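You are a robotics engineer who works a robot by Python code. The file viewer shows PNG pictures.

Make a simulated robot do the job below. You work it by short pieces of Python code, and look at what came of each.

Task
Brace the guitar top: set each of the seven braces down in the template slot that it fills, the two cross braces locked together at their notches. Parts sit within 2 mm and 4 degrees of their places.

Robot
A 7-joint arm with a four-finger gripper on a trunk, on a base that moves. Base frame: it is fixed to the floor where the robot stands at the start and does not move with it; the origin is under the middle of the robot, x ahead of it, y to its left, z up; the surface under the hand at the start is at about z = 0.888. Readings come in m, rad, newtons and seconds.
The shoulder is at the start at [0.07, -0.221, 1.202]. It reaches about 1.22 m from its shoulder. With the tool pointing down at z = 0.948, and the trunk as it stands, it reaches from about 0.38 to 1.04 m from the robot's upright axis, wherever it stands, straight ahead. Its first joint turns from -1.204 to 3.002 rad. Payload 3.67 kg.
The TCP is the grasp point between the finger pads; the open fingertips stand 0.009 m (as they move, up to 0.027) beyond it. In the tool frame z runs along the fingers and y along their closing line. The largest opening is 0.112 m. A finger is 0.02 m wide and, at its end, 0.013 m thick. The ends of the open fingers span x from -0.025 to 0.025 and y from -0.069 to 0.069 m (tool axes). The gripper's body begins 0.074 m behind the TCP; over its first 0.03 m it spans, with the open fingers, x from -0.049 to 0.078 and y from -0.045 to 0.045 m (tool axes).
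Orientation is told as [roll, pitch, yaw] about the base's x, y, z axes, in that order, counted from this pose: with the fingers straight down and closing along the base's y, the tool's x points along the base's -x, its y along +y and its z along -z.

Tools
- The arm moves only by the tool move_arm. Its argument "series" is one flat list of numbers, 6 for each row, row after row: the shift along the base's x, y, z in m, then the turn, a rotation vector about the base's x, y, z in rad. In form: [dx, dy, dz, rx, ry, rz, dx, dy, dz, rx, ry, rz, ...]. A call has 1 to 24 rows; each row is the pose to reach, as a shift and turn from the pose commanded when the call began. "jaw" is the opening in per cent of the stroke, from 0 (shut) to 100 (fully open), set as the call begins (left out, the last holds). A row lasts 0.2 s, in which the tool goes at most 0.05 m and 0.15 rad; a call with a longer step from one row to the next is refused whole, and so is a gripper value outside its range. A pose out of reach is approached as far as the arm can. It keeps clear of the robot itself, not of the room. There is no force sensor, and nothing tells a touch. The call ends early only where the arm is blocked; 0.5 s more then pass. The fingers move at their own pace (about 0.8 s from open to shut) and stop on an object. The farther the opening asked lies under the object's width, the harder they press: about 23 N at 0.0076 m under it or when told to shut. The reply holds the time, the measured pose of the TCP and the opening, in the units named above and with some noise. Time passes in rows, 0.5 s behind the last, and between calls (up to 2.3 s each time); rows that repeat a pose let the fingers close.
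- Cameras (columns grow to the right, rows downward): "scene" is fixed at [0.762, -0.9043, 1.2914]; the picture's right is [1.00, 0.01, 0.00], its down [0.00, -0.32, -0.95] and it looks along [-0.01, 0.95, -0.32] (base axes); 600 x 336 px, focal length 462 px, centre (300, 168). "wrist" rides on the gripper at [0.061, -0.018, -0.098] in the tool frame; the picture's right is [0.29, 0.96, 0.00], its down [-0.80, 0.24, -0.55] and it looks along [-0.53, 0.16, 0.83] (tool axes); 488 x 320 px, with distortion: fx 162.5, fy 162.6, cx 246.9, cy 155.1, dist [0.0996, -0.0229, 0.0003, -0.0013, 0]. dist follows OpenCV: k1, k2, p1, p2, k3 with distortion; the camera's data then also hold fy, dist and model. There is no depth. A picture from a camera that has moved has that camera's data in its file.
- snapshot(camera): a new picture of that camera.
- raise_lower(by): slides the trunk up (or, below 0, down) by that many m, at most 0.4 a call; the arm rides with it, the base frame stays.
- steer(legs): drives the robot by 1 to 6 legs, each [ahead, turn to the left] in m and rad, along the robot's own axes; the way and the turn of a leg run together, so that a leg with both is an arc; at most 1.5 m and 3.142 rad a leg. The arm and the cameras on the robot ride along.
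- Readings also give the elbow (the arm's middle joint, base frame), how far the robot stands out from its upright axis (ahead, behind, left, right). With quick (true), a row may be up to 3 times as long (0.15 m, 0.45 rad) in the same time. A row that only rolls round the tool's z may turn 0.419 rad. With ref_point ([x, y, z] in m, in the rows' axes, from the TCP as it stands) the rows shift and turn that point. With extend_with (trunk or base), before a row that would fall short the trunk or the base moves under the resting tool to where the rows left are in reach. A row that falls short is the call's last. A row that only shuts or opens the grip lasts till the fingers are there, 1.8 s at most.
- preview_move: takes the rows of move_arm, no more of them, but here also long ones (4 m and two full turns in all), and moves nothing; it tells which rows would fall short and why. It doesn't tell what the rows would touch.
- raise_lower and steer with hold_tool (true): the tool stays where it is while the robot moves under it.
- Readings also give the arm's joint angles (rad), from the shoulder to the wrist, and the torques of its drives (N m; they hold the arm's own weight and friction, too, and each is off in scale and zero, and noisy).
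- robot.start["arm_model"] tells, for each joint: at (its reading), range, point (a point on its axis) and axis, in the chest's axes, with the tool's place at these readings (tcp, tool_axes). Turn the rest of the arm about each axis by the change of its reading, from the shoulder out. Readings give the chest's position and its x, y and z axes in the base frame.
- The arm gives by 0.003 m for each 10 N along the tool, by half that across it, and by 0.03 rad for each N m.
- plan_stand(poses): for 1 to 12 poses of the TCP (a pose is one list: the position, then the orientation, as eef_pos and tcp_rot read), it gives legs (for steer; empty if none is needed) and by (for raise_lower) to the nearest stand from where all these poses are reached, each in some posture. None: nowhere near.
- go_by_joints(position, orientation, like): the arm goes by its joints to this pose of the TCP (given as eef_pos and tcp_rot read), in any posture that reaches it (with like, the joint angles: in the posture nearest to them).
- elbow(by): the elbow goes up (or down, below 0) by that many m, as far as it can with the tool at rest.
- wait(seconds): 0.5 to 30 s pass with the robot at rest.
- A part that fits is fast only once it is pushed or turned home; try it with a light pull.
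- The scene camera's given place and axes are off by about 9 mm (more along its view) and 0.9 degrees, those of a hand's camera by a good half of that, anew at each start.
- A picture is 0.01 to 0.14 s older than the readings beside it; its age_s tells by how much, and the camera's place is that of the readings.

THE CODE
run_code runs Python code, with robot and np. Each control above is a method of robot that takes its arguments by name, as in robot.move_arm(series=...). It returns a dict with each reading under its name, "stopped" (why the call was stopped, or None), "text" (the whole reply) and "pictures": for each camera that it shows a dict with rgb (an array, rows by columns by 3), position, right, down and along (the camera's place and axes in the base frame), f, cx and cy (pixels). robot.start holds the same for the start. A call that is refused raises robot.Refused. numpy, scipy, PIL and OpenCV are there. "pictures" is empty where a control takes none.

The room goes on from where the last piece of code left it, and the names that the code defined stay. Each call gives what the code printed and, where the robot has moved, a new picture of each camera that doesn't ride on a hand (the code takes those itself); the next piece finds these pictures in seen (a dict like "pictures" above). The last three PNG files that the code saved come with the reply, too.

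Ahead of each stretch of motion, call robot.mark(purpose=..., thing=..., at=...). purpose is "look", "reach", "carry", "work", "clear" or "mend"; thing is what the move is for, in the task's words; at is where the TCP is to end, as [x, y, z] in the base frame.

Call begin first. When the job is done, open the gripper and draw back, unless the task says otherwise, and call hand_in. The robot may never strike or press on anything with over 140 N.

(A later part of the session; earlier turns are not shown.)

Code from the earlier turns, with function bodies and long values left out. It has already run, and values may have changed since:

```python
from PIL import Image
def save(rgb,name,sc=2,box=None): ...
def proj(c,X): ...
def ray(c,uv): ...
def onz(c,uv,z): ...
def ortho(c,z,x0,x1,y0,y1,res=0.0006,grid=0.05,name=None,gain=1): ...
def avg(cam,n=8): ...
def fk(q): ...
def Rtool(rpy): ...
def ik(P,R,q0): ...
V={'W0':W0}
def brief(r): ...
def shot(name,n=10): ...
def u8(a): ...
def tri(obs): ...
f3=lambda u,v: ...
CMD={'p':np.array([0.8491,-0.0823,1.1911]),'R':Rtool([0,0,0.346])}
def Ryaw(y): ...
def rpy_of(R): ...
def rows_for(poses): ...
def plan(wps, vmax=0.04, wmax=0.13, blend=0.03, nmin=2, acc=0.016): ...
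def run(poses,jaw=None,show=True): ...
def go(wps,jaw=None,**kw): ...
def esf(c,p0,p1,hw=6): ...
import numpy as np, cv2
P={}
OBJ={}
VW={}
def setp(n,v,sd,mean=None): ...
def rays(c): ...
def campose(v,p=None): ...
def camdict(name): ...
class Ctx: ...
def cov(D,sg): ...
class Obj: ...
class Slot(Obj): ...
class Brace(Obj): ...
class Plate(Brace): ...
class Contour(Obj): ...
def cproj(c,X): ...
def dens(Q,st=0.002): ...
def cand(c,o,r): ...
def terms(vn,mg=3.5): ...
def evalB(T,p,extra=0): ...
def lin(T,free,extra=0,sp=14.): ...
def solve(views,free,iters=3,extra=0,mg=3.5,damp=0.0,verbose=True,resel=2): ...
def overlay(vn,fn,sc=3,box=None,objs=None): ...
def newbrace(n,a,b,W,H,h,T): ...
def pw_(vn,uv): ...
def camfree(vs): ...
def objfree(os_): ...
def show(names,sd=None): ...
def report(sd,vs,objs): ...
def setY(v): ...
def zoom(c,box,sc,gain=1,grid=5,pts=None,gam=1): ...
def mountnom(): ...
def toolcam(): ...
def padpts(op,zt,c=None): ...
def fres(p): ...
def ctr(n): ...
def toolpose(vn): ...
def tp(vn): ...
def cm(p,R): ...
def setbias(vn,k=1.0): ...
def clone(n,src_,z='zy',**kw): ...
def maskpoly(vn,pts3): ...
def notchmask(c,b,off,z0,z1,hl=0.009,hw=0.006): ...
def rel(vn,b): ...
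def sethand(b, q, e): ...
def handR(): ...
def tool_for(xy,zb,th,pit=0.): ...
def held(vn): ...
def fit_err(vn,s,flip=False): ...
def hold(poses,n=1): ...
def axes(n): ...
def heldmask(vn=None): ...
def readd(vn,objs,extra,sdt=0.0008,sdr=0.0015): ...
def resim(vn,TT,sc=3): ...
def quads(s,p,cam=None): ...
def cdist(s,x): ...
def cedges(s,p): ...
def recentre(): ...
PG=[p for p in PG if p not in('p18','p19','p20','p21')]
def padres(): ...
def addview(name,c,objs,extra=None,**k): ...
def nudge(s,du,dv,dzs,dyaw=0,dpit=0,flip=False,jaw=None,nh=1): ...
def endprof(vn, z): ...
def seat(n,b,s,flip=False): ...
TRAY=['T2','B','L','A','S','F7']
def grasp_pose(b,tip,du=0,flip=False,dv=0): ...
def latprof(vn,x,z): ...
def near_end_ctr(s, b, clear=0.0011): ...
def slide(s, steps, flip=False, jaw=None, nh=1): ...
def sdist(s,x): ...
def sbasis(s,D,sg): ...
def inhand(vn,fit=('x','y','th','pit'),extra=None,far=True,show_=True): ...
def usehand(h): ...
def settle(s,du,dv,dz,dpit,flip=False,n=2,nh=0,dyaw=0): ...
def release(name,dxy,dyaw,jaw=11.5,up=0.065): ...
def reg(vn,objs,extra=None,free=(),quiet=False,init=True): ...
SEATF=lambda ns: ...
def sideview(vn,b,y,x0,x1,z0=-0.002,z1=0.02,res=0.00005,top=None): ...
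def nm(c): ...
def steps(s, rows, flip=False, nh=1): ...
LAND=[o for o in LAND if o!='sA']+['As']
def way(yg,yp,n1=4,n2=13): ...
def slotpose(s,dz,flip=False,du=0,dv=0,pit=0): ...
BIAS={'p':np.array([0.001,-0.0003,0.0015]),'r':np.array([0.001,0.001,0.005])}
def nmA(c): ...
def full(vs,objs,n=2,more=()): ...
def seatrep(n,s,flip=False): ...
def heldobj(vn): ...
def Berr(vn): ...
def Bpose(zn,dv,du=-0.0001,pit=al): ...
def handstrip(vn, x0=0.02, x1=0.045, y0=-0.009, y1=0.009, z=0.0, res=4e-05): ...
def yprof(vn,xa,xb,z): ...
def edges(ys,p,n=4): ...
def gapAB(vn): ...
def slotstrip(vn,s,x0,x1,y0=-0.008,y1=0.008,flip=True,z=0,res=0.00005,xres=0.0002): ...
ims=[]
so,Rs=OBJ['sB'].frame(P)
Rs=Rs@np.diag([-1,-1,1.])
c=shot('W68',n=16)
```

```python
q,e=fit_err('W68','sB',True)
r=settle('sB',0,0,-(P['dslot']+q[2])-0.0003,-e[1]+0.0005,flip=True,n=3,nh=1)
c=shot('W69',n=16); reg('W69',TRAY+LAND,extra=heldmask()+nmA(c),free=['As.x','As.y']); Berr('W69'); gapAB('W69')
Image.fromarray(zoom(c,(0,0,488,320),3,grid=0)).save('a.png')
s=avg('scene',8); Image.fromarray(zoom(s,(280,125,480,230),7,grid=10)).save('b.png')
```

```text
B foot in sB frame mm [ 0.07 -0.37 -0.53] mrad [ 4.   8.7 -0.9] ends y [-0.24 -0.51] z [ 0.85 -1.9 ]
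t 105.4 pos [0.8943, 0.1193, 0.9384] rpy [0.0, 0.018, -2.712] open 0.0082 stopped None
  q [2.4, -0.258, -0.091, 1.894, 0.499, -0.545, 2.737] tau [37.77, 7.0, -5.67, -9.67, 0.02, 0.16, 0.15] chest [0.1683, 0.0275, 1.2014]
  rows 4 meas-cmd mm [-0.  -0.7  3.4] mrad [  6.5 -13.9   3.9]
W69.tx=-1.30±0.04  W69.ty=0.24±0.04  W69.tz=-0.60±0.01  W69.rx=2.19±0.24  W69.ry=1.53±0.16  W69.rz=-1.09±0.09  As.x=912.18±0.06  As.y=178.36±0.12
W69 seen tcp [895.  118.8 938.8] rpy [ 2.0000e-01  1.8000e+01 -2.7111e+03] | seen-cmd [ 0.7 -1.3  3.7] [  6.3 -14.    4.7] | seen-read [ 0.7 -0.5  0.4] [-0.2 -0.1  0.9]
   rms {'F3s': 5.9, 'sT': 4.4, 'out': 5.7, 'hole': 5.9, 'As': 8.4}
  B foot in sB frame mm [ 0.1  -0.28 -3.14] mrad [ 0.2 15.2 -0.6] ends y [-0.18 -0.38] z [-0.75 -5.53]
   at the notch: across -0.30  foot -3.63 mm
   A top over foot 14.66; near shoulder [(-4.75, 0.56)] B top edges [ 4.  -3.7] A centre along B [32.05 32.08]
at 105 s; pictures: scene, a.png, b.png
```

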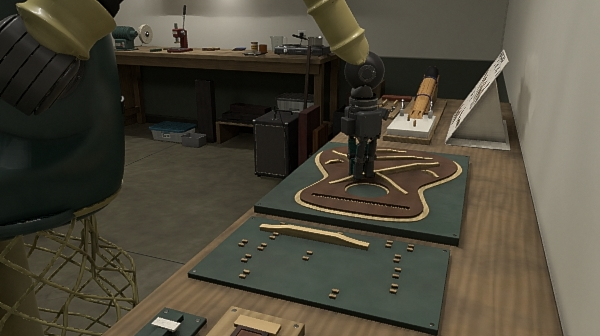

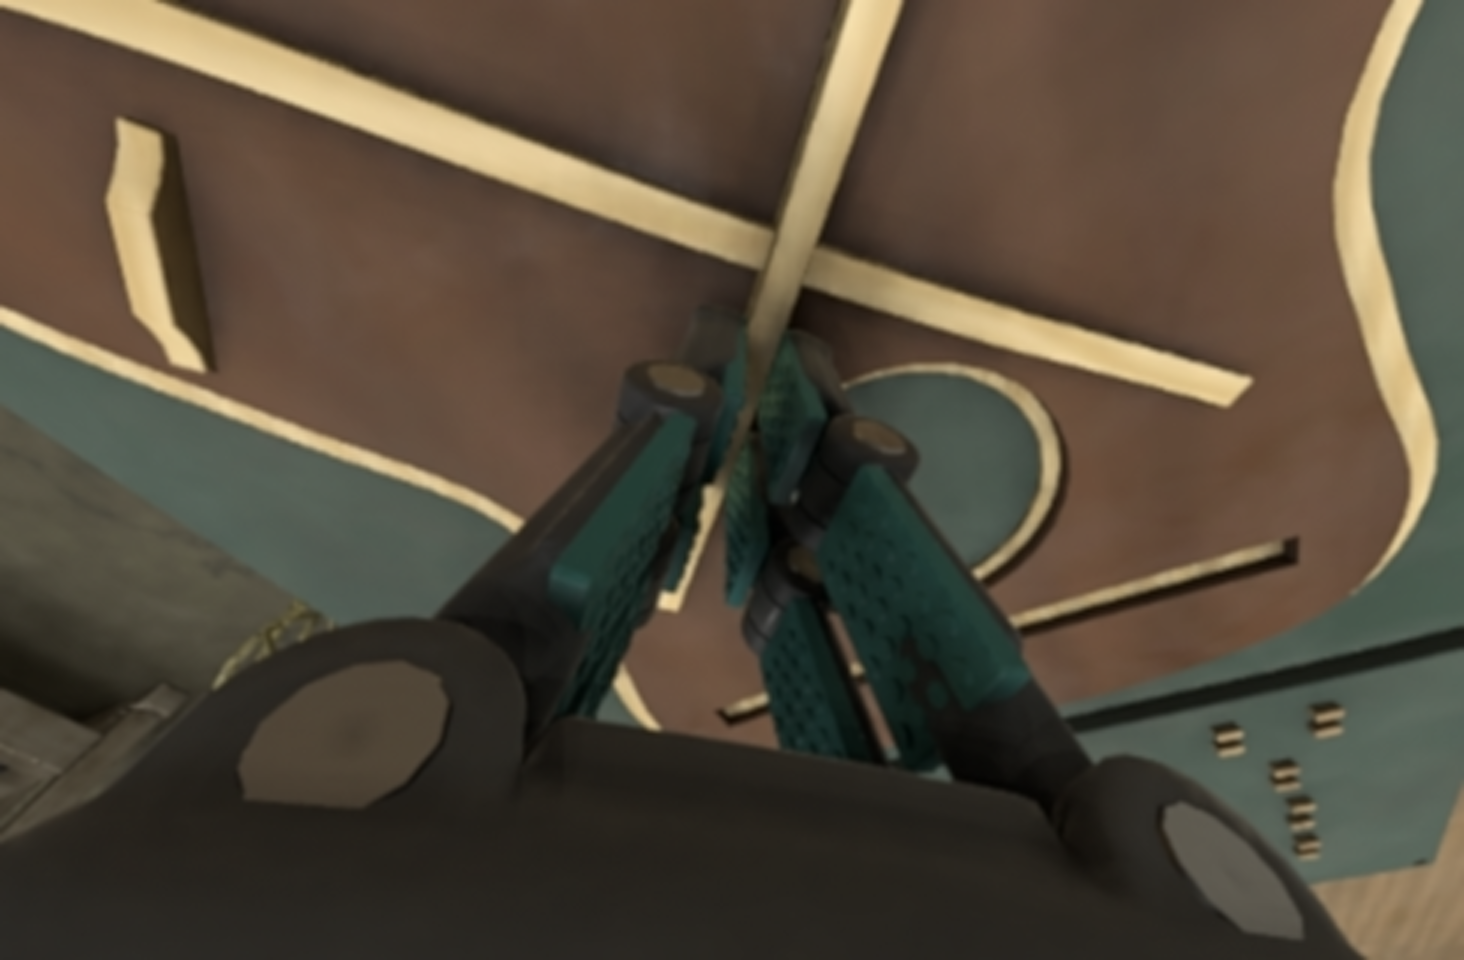

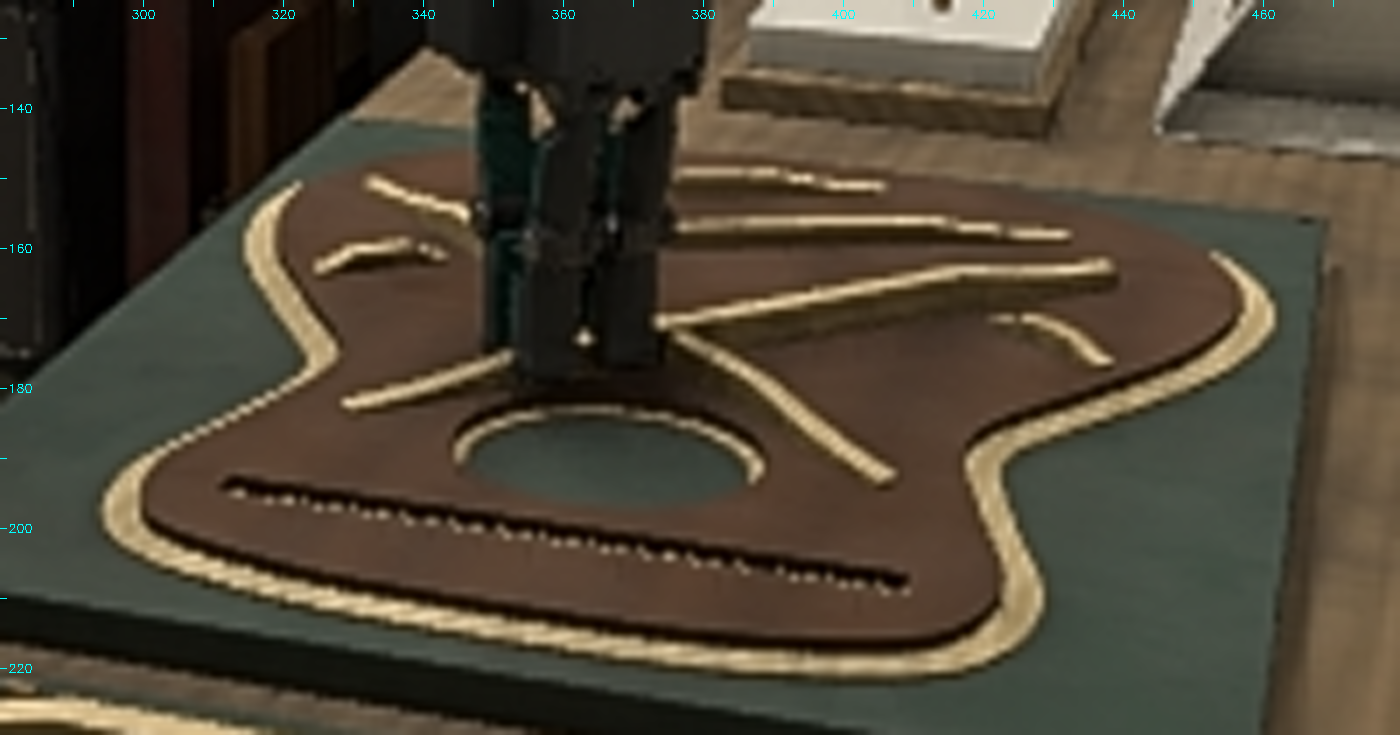

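```python
r=steps('sB',[(0.0005,0,0.0002,0,0),(0.0010,0,0.0002,0,0)],True,nh=0)
c=shot('W70',n=16); reg('W70',TRAY+LAND,extra=heldmask()+nmA(c),free=['As.x','As.y']); Berr('W70'); gapAB('W70')
s=avg('scene',8); Image.fromarray(zoom(s,(280,125,480,230),7,grid=10)).save('b.png')
```

```text
t 105.9 pos [0.8943, 0.1193, 0.9384] rpy [0.0, 0.018, -2.712] open 0.0082 stopped None
  q [2.402, -0.258, -0.091, 1.894, 0.499, -0.545, 2.737] tau [37.19, 7.12, -5.96, -9.2, -0.03, 0.08, 0.11] chest [0.1683, 0.0274, 1.2013]
  rows 2 meas-cmd mm [ 0.9 -0.3  3.2] mrad [  6.5 -13.9   3.9]
W70.tx=-1.37±0.04  W70.ty=0.17±0.04  W70.tz=-0.61±0.01  W70.rx=1.91±0.24  W70.ry=2.19±0.16  W70.rz=-0.65±0.09  As.x=912.19±0.05  As.y=178.35±0.10
W70 seen tcp [895.  118.8 938.7] rpy [ 9.0000e-01  1.7800e+01 -2.7111e+03] | seen-cmd [ 1.6 -0.8  3.5] [  5.6 -14.1   4.7] | seen-read [ 0.7 -0.5  0.3] [-0.9 -0.2  0.9]
   rms {'F3s': 5.8, 'sT': 4.6, 'out': 5.6, 'hole': 5.7, 'As': 8.2}
  B foot in sB frame mm [ 0.09 -0.28 -3.16] mrad [ 0.9 15.  -0.6] ends y [-0.18 -0.39] z [-0.8  -5.52]
   at the notch: across -0.30  foot -3.65 mm
   A top over foot 14.67; near shoulder [(-4.75, 0.58), (-6.25, 0.15)] B top edges [ 4.  -3.7] A centre along B [32.05 32.08]
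at 106 s; pictures: scene, b.png
```

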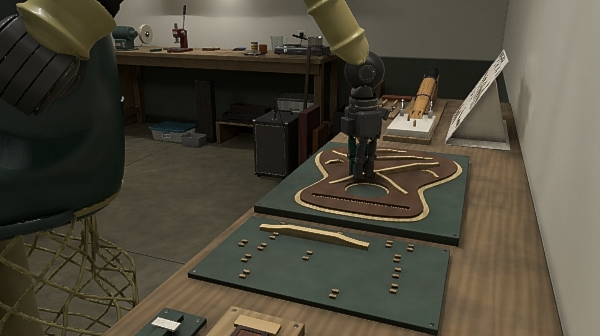

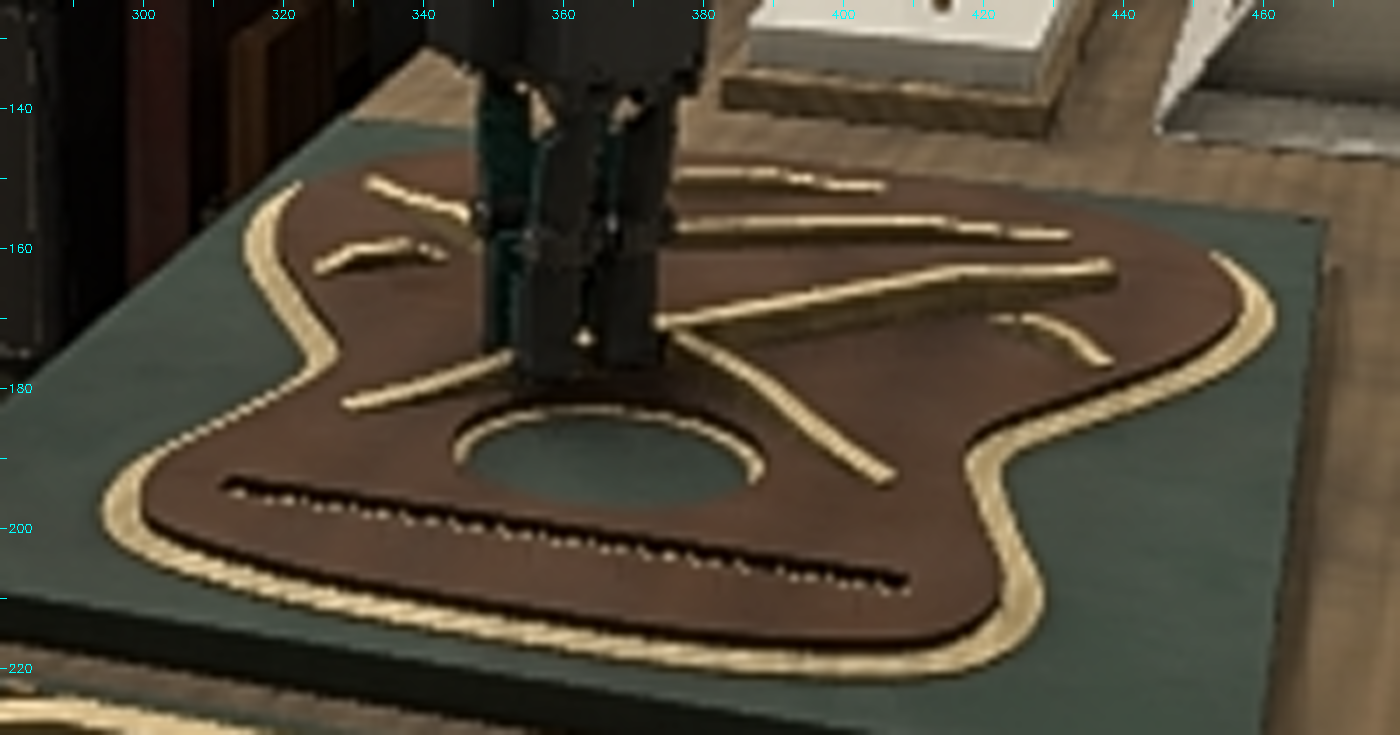

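```python
r=steps('sB',[(0.0007,0,0.0008,0,0),(0.0014,0,0.0010,0,0)],True,nh=0)
c=shot('W71',n=16); reg('W71',TRAY+LAND,extra=heldmask()+nmA(c),free=['As.x','As.y']); Berr('W71'); gapAB('W71')
s=avg('scene',8); Image.fromarray(zoom(s,(280,125,480,230),7,grid=10)).save('b.png')
```

```text
t 106.7 pos [0.8931, 0.1198, 0.9372] rpy [0.001, 0.006, -2.714] open 0.0082 stopped None
  q [2.4, -0.264, -0.094, 1.89, 0.497, -0.557, 2.738] tau [39.93, 7.12, -6.37, -9.14, 0.01, -0.38, 0.16] chest [0.1692, 0.0276, 1.2012]
  rows 2 meas-cmd mm [1.  0.8 1. ] mrad [ 0.6 -3.4  1.9]
W71.tx=0.96±0.05  W71.ty=1.42±0.04  W71.tz=-0.88±0.01  W71.rx=6.59±0.25  W71.ry=1.45±0.16  W71.rz=0.67±0.10  As.x=911.70±0.05  As.y=178.35±0.11
W71 seen tcp [893.9 118.8 938.2] rpy [ 1.5000e+00  1.2100e+01 -2.7103e+03] | seen-cmd [ 1.8 -0.2  2. ] [ 2.6 -9.1  5.5] | seen-read [ 0.8 -1.   1. ] [ 2.  -5.7  3.7]
   rms {'F3s': 6.0, 'sT': 4.4, 'out': 6.1, 'hole': 5.7, 'As': 8.7}
  B foot in sB frame mm [ 1.3  -0.78 -4.09] mrad [1.5 9.3 0.2] ends y [-0.81 -0.76] z [-2.64 -5.55]
   at the notch: across -0.78  foot -4.39 mm
   A top over foot 15.42; near shoulder [(-4.65, 0.55), (-6.35, 0.23)] B top edges [ 4.  -3.7] A centre along B [31.43 31.5 ]
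at 107 s; pictures: scene, b.png
```

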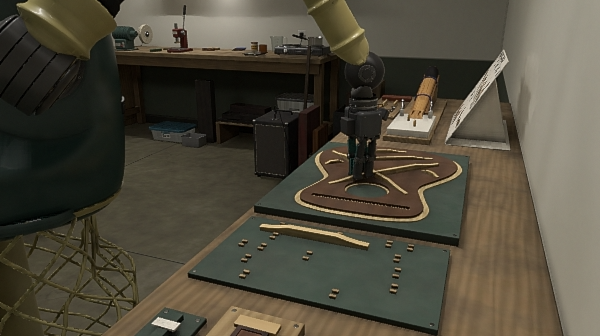

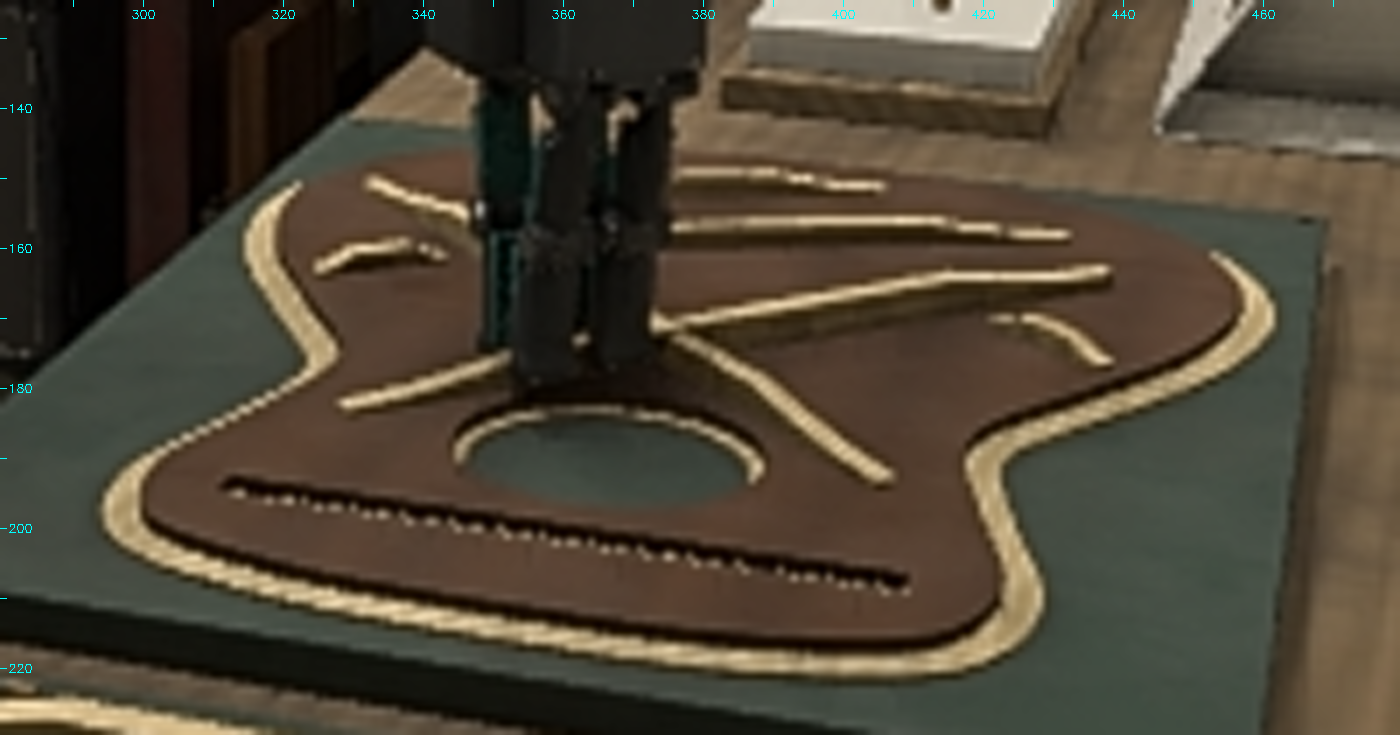

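```python
r=steps('sB',[(-0.0008,0.0001,-0.0006,0,-0.001),(-0.0013,0.0002,-0.0017,0,-0.003)],True,nh=1)
c=shot('W72',n=16); reg('W72',TRAY+LAND,extra=heldmask()+nmA(c),free=['As.x','As.y']); Berr('W72'); gapAB('W72')
s=avg('scene',8); Image.fromarray(zoom(s,(280,125,480,230),7,grid=10)).save('b.png')
Image.fromarray(np.hstack([zoom(V[vn],(238,55,288,115),10,gain=1.3,gam=0.7) for vn in('W71','W72')])).save('a.png')
```

```text
t 107.4 pos [0.8941, 0.1206, 0.9365] rpy [0.0, -0.002, -2.713] open 0.0082 stopped None
  q [2.395, -0.264, -0.096, 1.885, 0.496, -0.567, 2.742] tau [39.39, 7.4, -6.01, -8.4, -0.04, -0.1, 0.11] chest [0.1686, 0.0275, 1.2014]
  rows 3 meas-cmd mm [0.6 1.2 1.8] mrad [-0.6  1.6  2.9]
W72.tx=-0.98±0.05  W72.ty=0.44±0.04  W72.tz=0.71±0.01  W72.rx=2.02±0.24  W72.ry=3.65±0.16  W72.rz=-1.62±0.10  As.x=911.65±0.04  As.y=178.49±0.08
W72 seen tcp [894.3 119.  937.1] rpy [ 7.0000e-01 -9.0000e-01 -2.7099e+03] | seen-cmd [ 0.8 -0.5  2.4] [-0.8  0.3  5.9] | seen-read [ 0.2 -1.6  0.6] [-0.2 -1.3  3.1]
   rms {'F3s': 6.2, 'sT': 4.8, 'out': 6.4, 'hole': 6.0, 'As': 9.3}
  B foot in sB frame mm [ 1.34 -0.82 -6.14] mrad [ 0.7 -3.7  0.5] ends y [-0.9  -0.73] z [-6.73 -5.55]
   at the notch: across -0.80  foot -6.02 mm
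   A top over foot 17.04; near shoulder [(-4.55, 0.9)] B top edges [ 4.   -3.75] A centre along B [31.58 31.63]
at 107 s; pictures: scene, b.png, a.png
```

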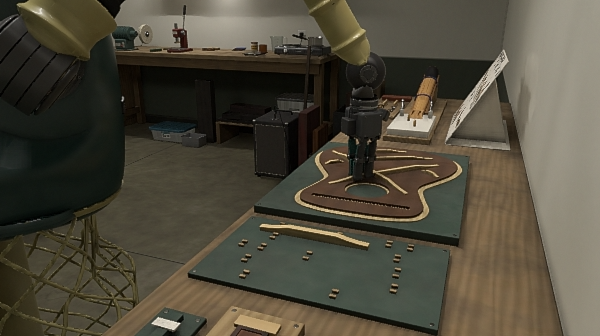

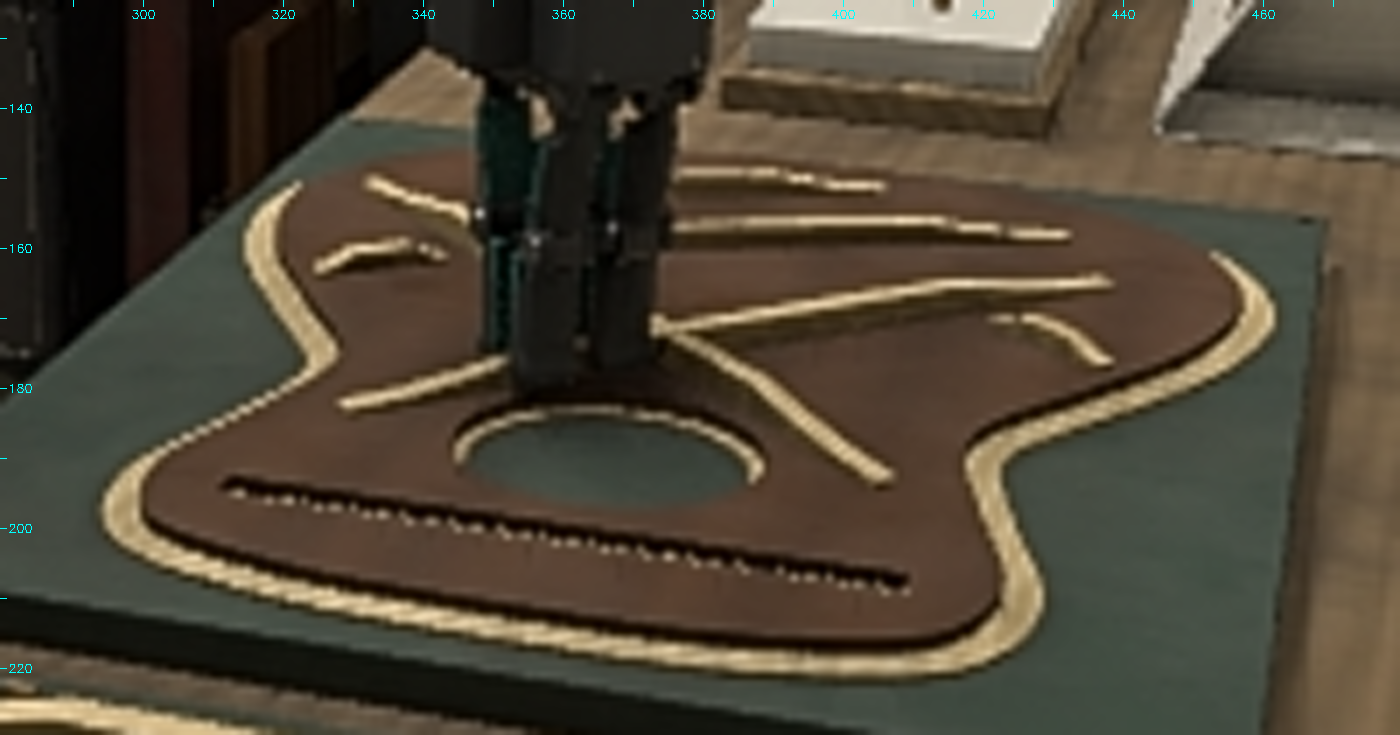

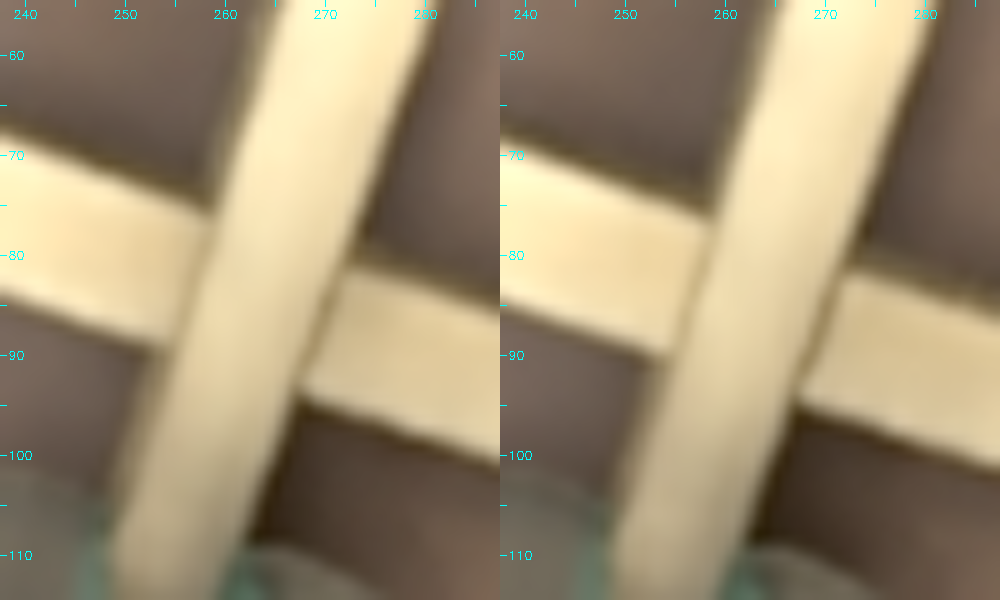

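```python
print(LAND,TRAY)
r=release('cross brace with the notch underneath',(-0.006,-0.02),0.3,jaw=13,up=0.07)
c=shot('W73',n=12)
Image.fromarray(zoom(c,(0,0,488,320),3,grid=0)).save('a.png')
s=avg('scene',8); Image.fromarray(zoom(s,(180,125,480,300),5,grid=10)).save('b.png')
```

```text
['F3s', 'sT', 'sB', 'out', 'hole', 'F7s', 'Ss', 'Ls', 'As'] ['T2']
t 109.9 pos [0.8892, 0.0989, 1.0049] rpy [-0.004, 0.001, -2.414] open 0.0149 stopped None
  q [2.519, -0.195, -0.07, 1.922, 0.351, -0.628, 2.531] tau [38.23, 5.81, -5.64, -11.73, -0.01, -0.05, 0.13] chest [0.1688, 0.0275, 1.2008]
  rows 7 meas-cmd mm [ 1.7 -0.5  0.2] mrad [3.7 1.9 1.9]
at 110 s; pictures: scene, a.png, b.png
```

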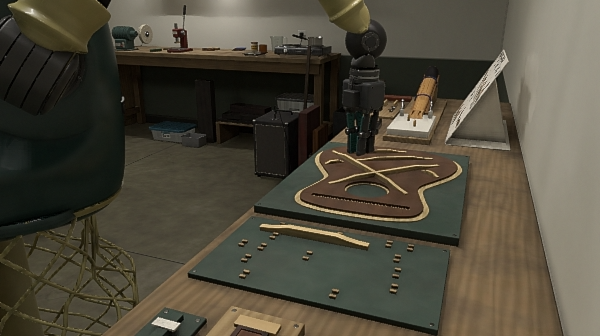

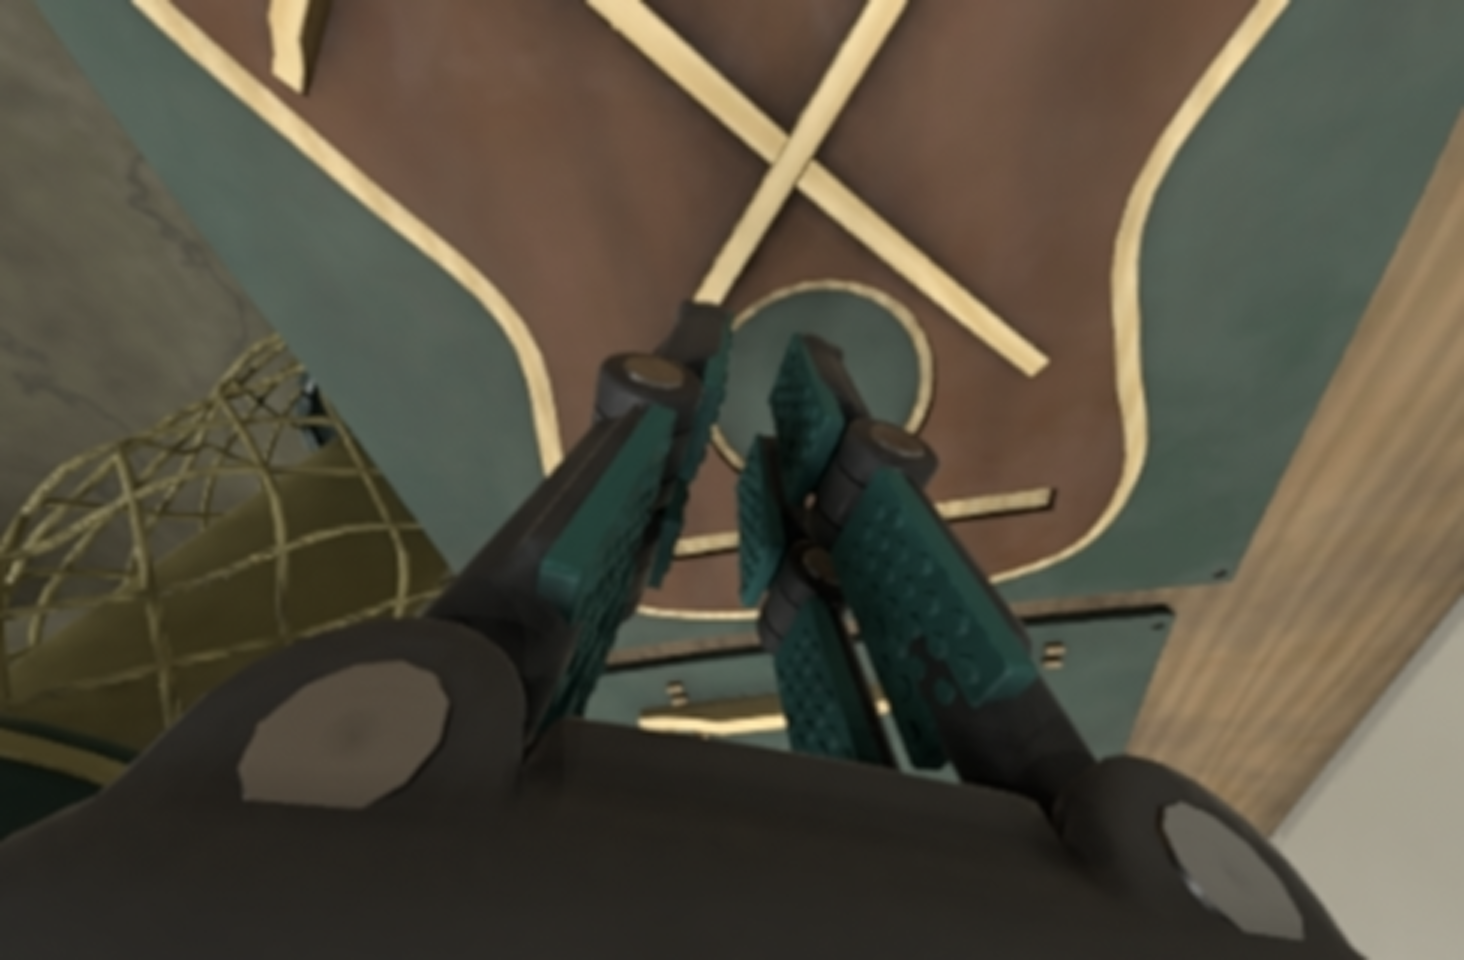

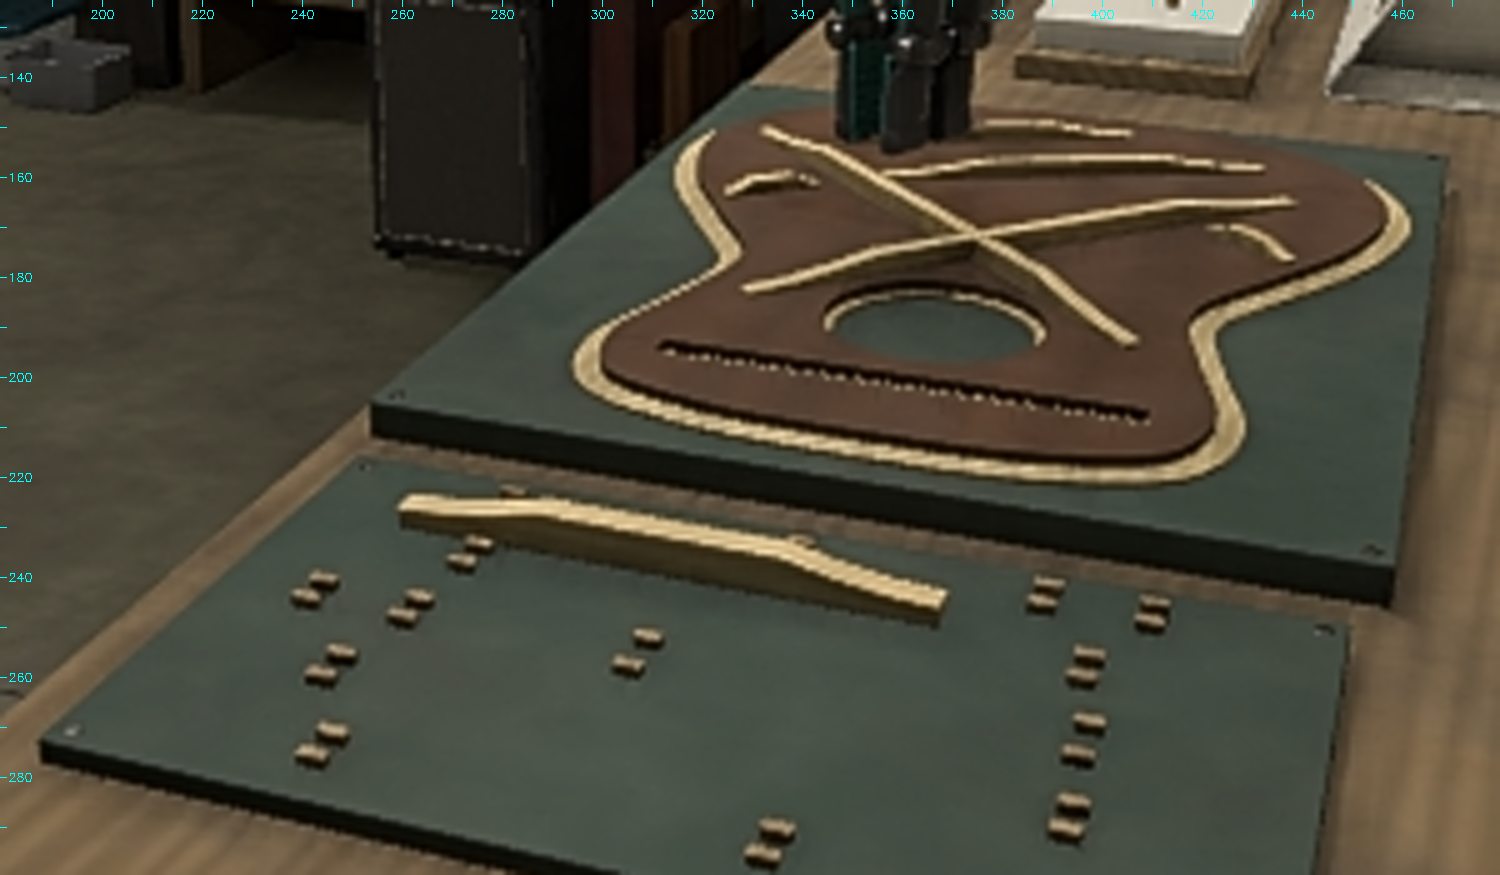

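```python
seat('Bs','B','sB',True); LAND=['F3s','sT','out','hole','F7s','Ss','Ls','As','Bs']
reg('W73',TRAY+LAND,free=['As.x','As.y','Bs.x','Bs.y','Bs.th','Bs.z'])
seatrep('Bs','sB'); seatrep('As','sA')
BIAS['p']=np.array([0.001,-0.0007,0.0015]); BIAS['r']=np.array([0.001,0.001,0.003])
p1,R1=cm(*grasp_pose('T2',0.075)); p2,R2=cm(*grasp_pose('T2',0.027))
mid=(CMD['p']+p1)/2; mid[2]=1.005
wps=[(mid,Ryaw(-1.35)),(p1,R1),(p2,R2)]
ps=plan(wps,vmax=0.045,wmax=0.142,blend=0.04); print(len(ps))
for p,R in ps: print(np.round(p,3),round(rpy_of(R)[2],2))
print(robot.preview_move(series=rows_for(ps))['text'])
```

```text
W73.tx=-1.12±0.16  W73.ty=2.26±0.08  W73.tz=-0.14±0.05  W73.rx=4.62±0.48  W73.ry=8.91±0.51  W73.rz=0.86±0.28  As.x=911.22±0.06  As.y=178.62±0.11  Bs.x=962.12±18.14  Bs.y=150.89±8.39  Bs.th=3574.62±0.62  Bs.z=901.01±0.86
W73 seen tcp [ 888.1   98.9 1004.8] rpy [-1.0000e-01  6.0000e+00 -2.4102e+03] | seen-cmd [ 0.6 -0.5  0.1] [ 4.1 -4.4  5.6] | seen-read [-1.1  0.  -0.1] [ 0.4 -6.3  3.7]
   rms {'F3s': 6.9, 'sT': 3.9, 'out': 5.9, 'hole': 5.8, 'As': 6.1, 'Bs': 4.7}
Bs along 1.44 across 1.22 mm, turn 1.9 mrad, foot above floor 0.98 mm, pitch 0.0 mrad
As along -0.05 across -0.59 mm, turn 1.2 mrad, foot above floor 0.22 mm, pitch 0.0 mrad
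18
[0.885 0.094 1.005] -2.37
[0.88  0.082 1.005] -2.27
[0.873 0.066 1.005] -2.13
[0.866 0.05  1.005] -2.0
[0.858 0.034 1.005] -1.86
[0.851 0.018 1.005] -1.73
[0.844 0.002 1.005] -1.59
[ 0.837 -0.014  1.005] -1.45
[ 0.83  -0.031  1.004] -1.32
[ 0.822 -0.048  1.002] -1.18
[ 0.814 -0.065  1.   ] -1.04
[ 0.806 -0.083  0.998] -0.91
[ 0.799 -0.1    0.996] -0.77
[ 0.791 -0.118  0.994] -0.64
[ 0.783 -0.135  0.992] -0.5
[ 0.776 -0.151  0.978] -0.38
[ 0.776 -0.152  0.952] -0.37
[ 0.776 -0.152  0.941] -0.37
every row is in reach
at 110 s; pictures: scene
```

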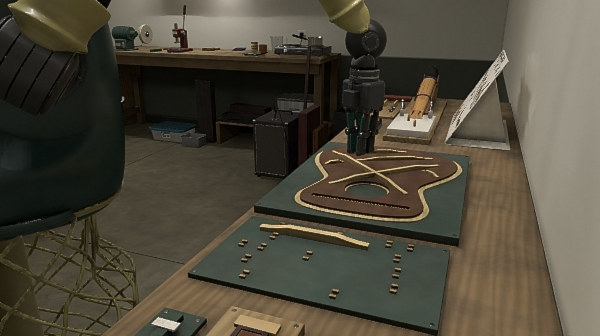

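```python
robot.mark(purpose='reach',thing='transverse brace',at=[float(x) for x in grasp_pose('T2',0.009)[0]])
r=run(ps,jaw=19)
c=shot('W74',n=12)
Image.fromarray(zoom(c,(0,0,488,320),3,grid=0)).save('a.png')
s=avg('scene',8); Image.fromarray(zoom(s,(180,125,480,300),5,grid=10)).save('b.png')
```

```text
t 114.1 pos [0.7763, -0.1521, 0.9421] rpy [0.001, 0.001, -0.37] open 0.0214 stopped None
  q [2.648, 0.38, -0.194, 2.32, -0.77, -0.339, 1.1] tau [28.76, -13.46, 2.52, -6.34, -0.03, 0.03, 0.18] chest [0.1677, 0.0287, 1.2009]
  rows 18 meas-cmd mm [ 0.5 -0.3  0.6] mrad [ 2.3  1.6 -2.6]
at 114 s; pictures: scene, a.png, b.png
```

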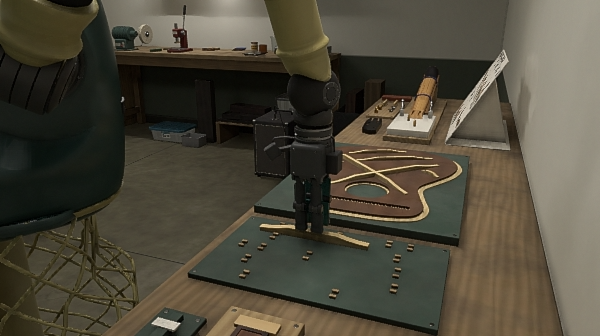

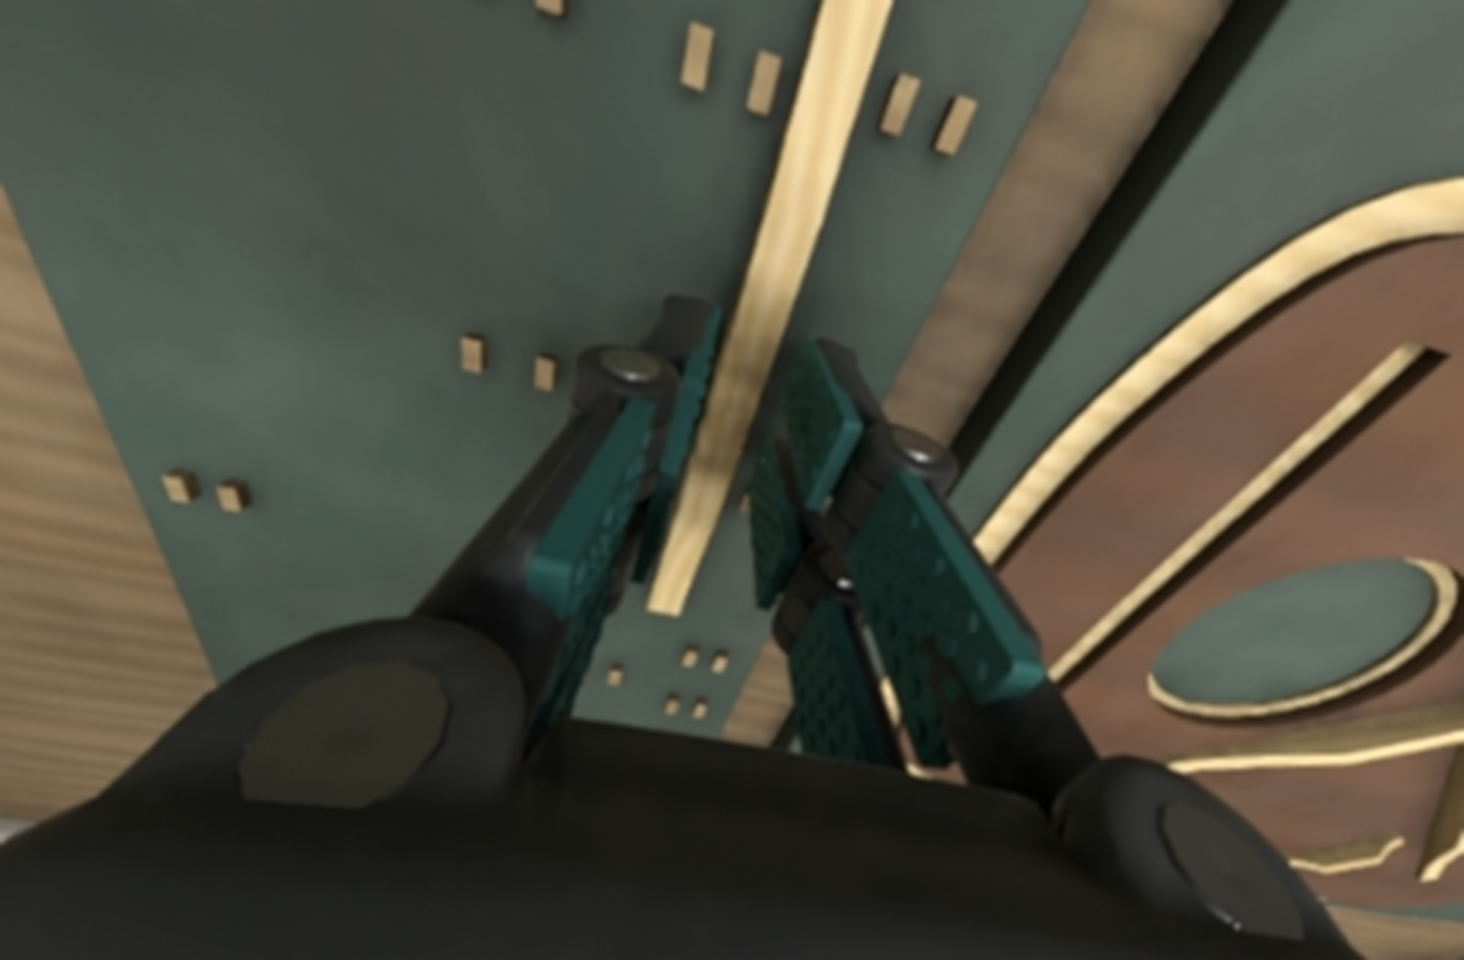

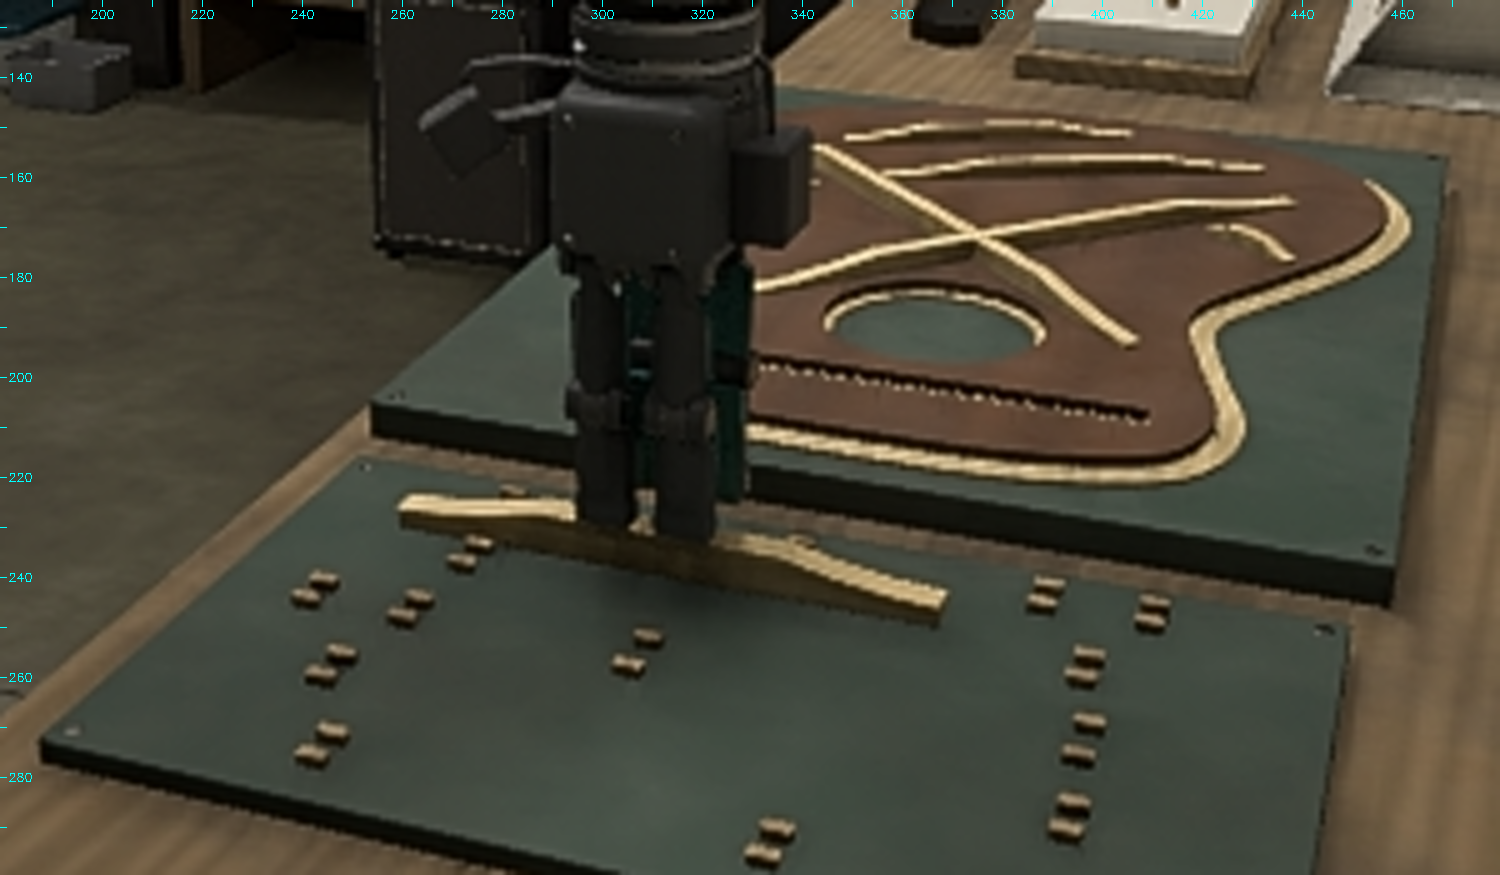

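```python
reg('W74',TRAY+['sT','out','hole']+PG,free=['T2.x','T2.y','T2.th'])
q,e=rel('W74','T2'); print(q,e)
overlay('W74','a.png')
```

```text
W74.tx=-0.33±0.03  W74.ty=-0.02±0.04  W74.tz=-0.45±0.02  W74.rx=0.29±0.19  W74.ry=0.48±0.12  W74.rz=-0.34±0.12  T2.x=774.13±0.83  T2.y=-151.46±0.32  T2.th=-361.90±0.84
W74 seen tcp [ 776.3 -152.6  941.5] rpy [ 3.000e-01 -1.200e+00 -3.708e+02] | seen-cmd [ 0.5 -0.8  0. ] [ 0.9 -0.2 -3.4] | seen-read [-0.  -0.5 -0.6] [-1.4 -1.8 -0.8]
   rms {'T2': 8.0, 'sT': 4.9, 'out': 8.4, 'hole': 5.8}
  tips in T2 frame mm [ 2.46 -0.26 25.55] mrad [ 0.3 -1.2 -8.9]
[ 0.00245626 -0.00025643  0.02554915] [ 0.00033365 -0.00117546 -0.00894859]
at 114 s; pictures: a.png
```

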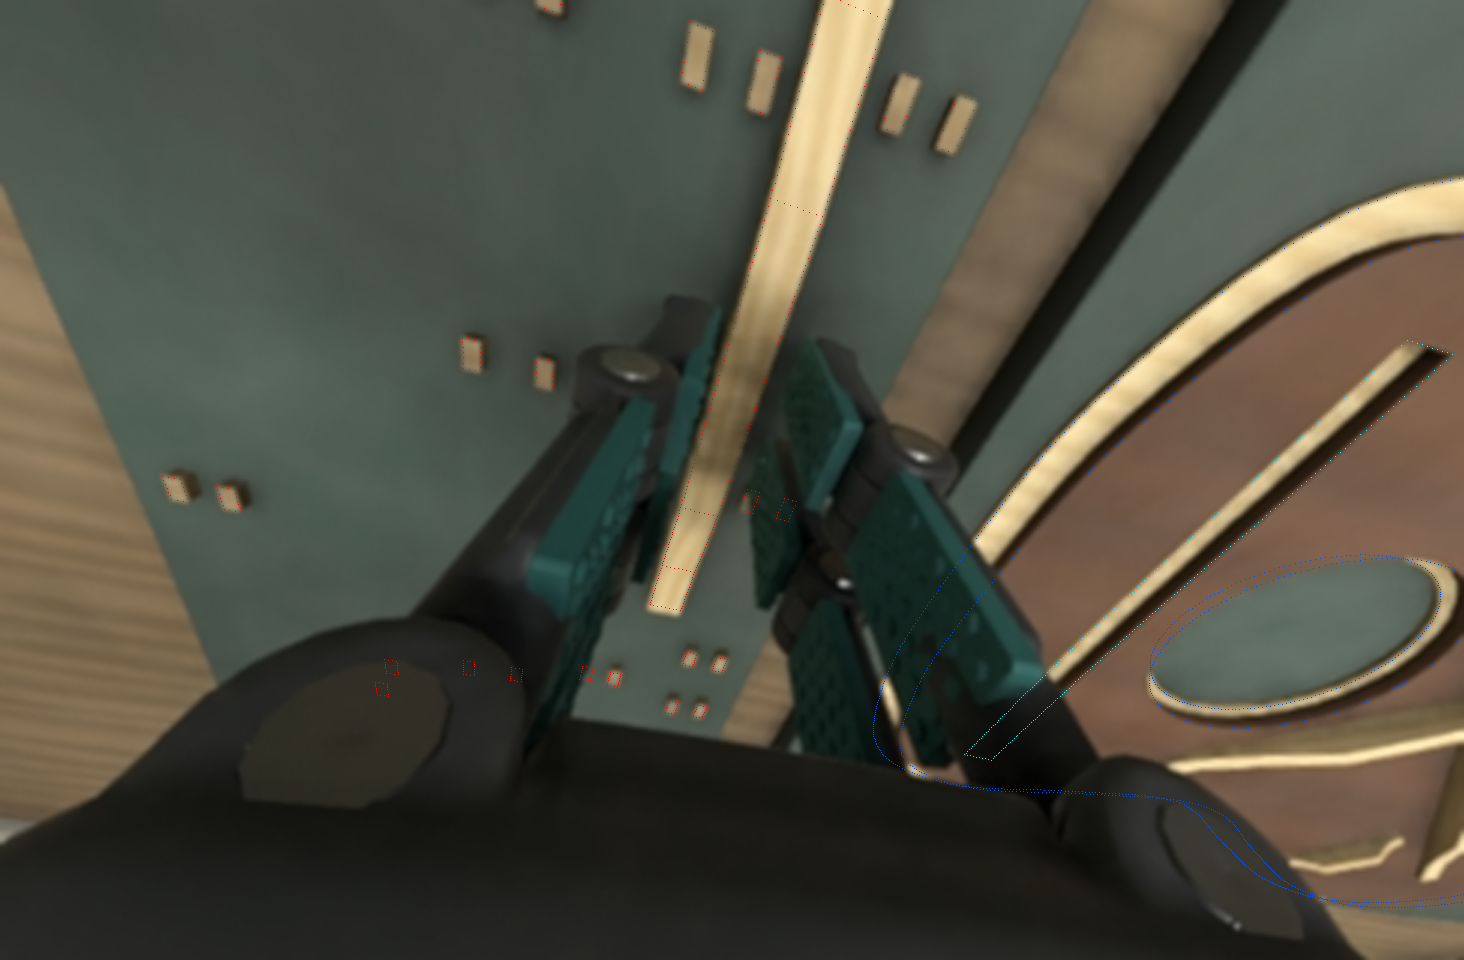

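```python
P['T2.x'],P['T2.y'],P['T2.th']=0.77676,-0.15248,-0.3644
reg('W74',TRAY+['sT','out','hole']+PG)
q,e=rel('W74','T2')
def unmask(vn,poly):
    m=np.zeros((320,488),np.uint8); cv2.fillPoly(m,[np.array(poly,np.int32)],1); VW[vn]['ok']=VW[vn]['ok']|(m>0).ravel()
unmask('W74',[(231,165),(244,168),(243,200),(232,212),(211,210),(217,197),(222,184)])
fr=camfree(['W74'])+['T2.x','T2.y','T2.th']
sd,TT=solve(['W74'],fr,iters=5,verbose=False,resel=2); show(fr,sd); q,e=rel('W74','T2')
overlay('W74','a.png',10,(195,140,275,225))
```

```text
W74.tx=-0.24±0.02  W74.ty=-0.08±0.03  W74.tz=-0.45±0.02  W74.rx=0.01±0.18  W74.ry=0.25±0.10  W74.rz=-0.32±0.12
W74 seen tcp [ 776.3 -152.5  941.5] rpy [ 2.00e-01 -1.50e+00 -3.71e+02] | seen-cmd [ 0.5 -0.7  0. ] [ 0.7 -0.5 -3.6] | seen-read [-0.  -0.4 -0.6] [-1.6 -2.1 -1. ]
   rms {'T2': 8.0, 'sT': 4.9, 'out': 8.5, 'hole': 5.8}
  tips in T2 frame mm [-0.39 -0.19 25.53] mrad [ 0.2 -1.5 -6.6]
W74.tx=-0.32±0.03  W74.ty=-0.03±0.04  W74.tz=-0.45±0.02  W74.rx=0.23±0.19  W74.ry=0.47±0.12  W74.rz=-0.36±0.12  T2.x=776.91±0.13  T2.y=-152.63±0.06  T2.th=-364.47±0.33
  tips in T2 frame mm [-0.57 -0.15 25.55] mrad [ 0.3 -1.2 -6.4]
at 114 s; pictures: a.png
```

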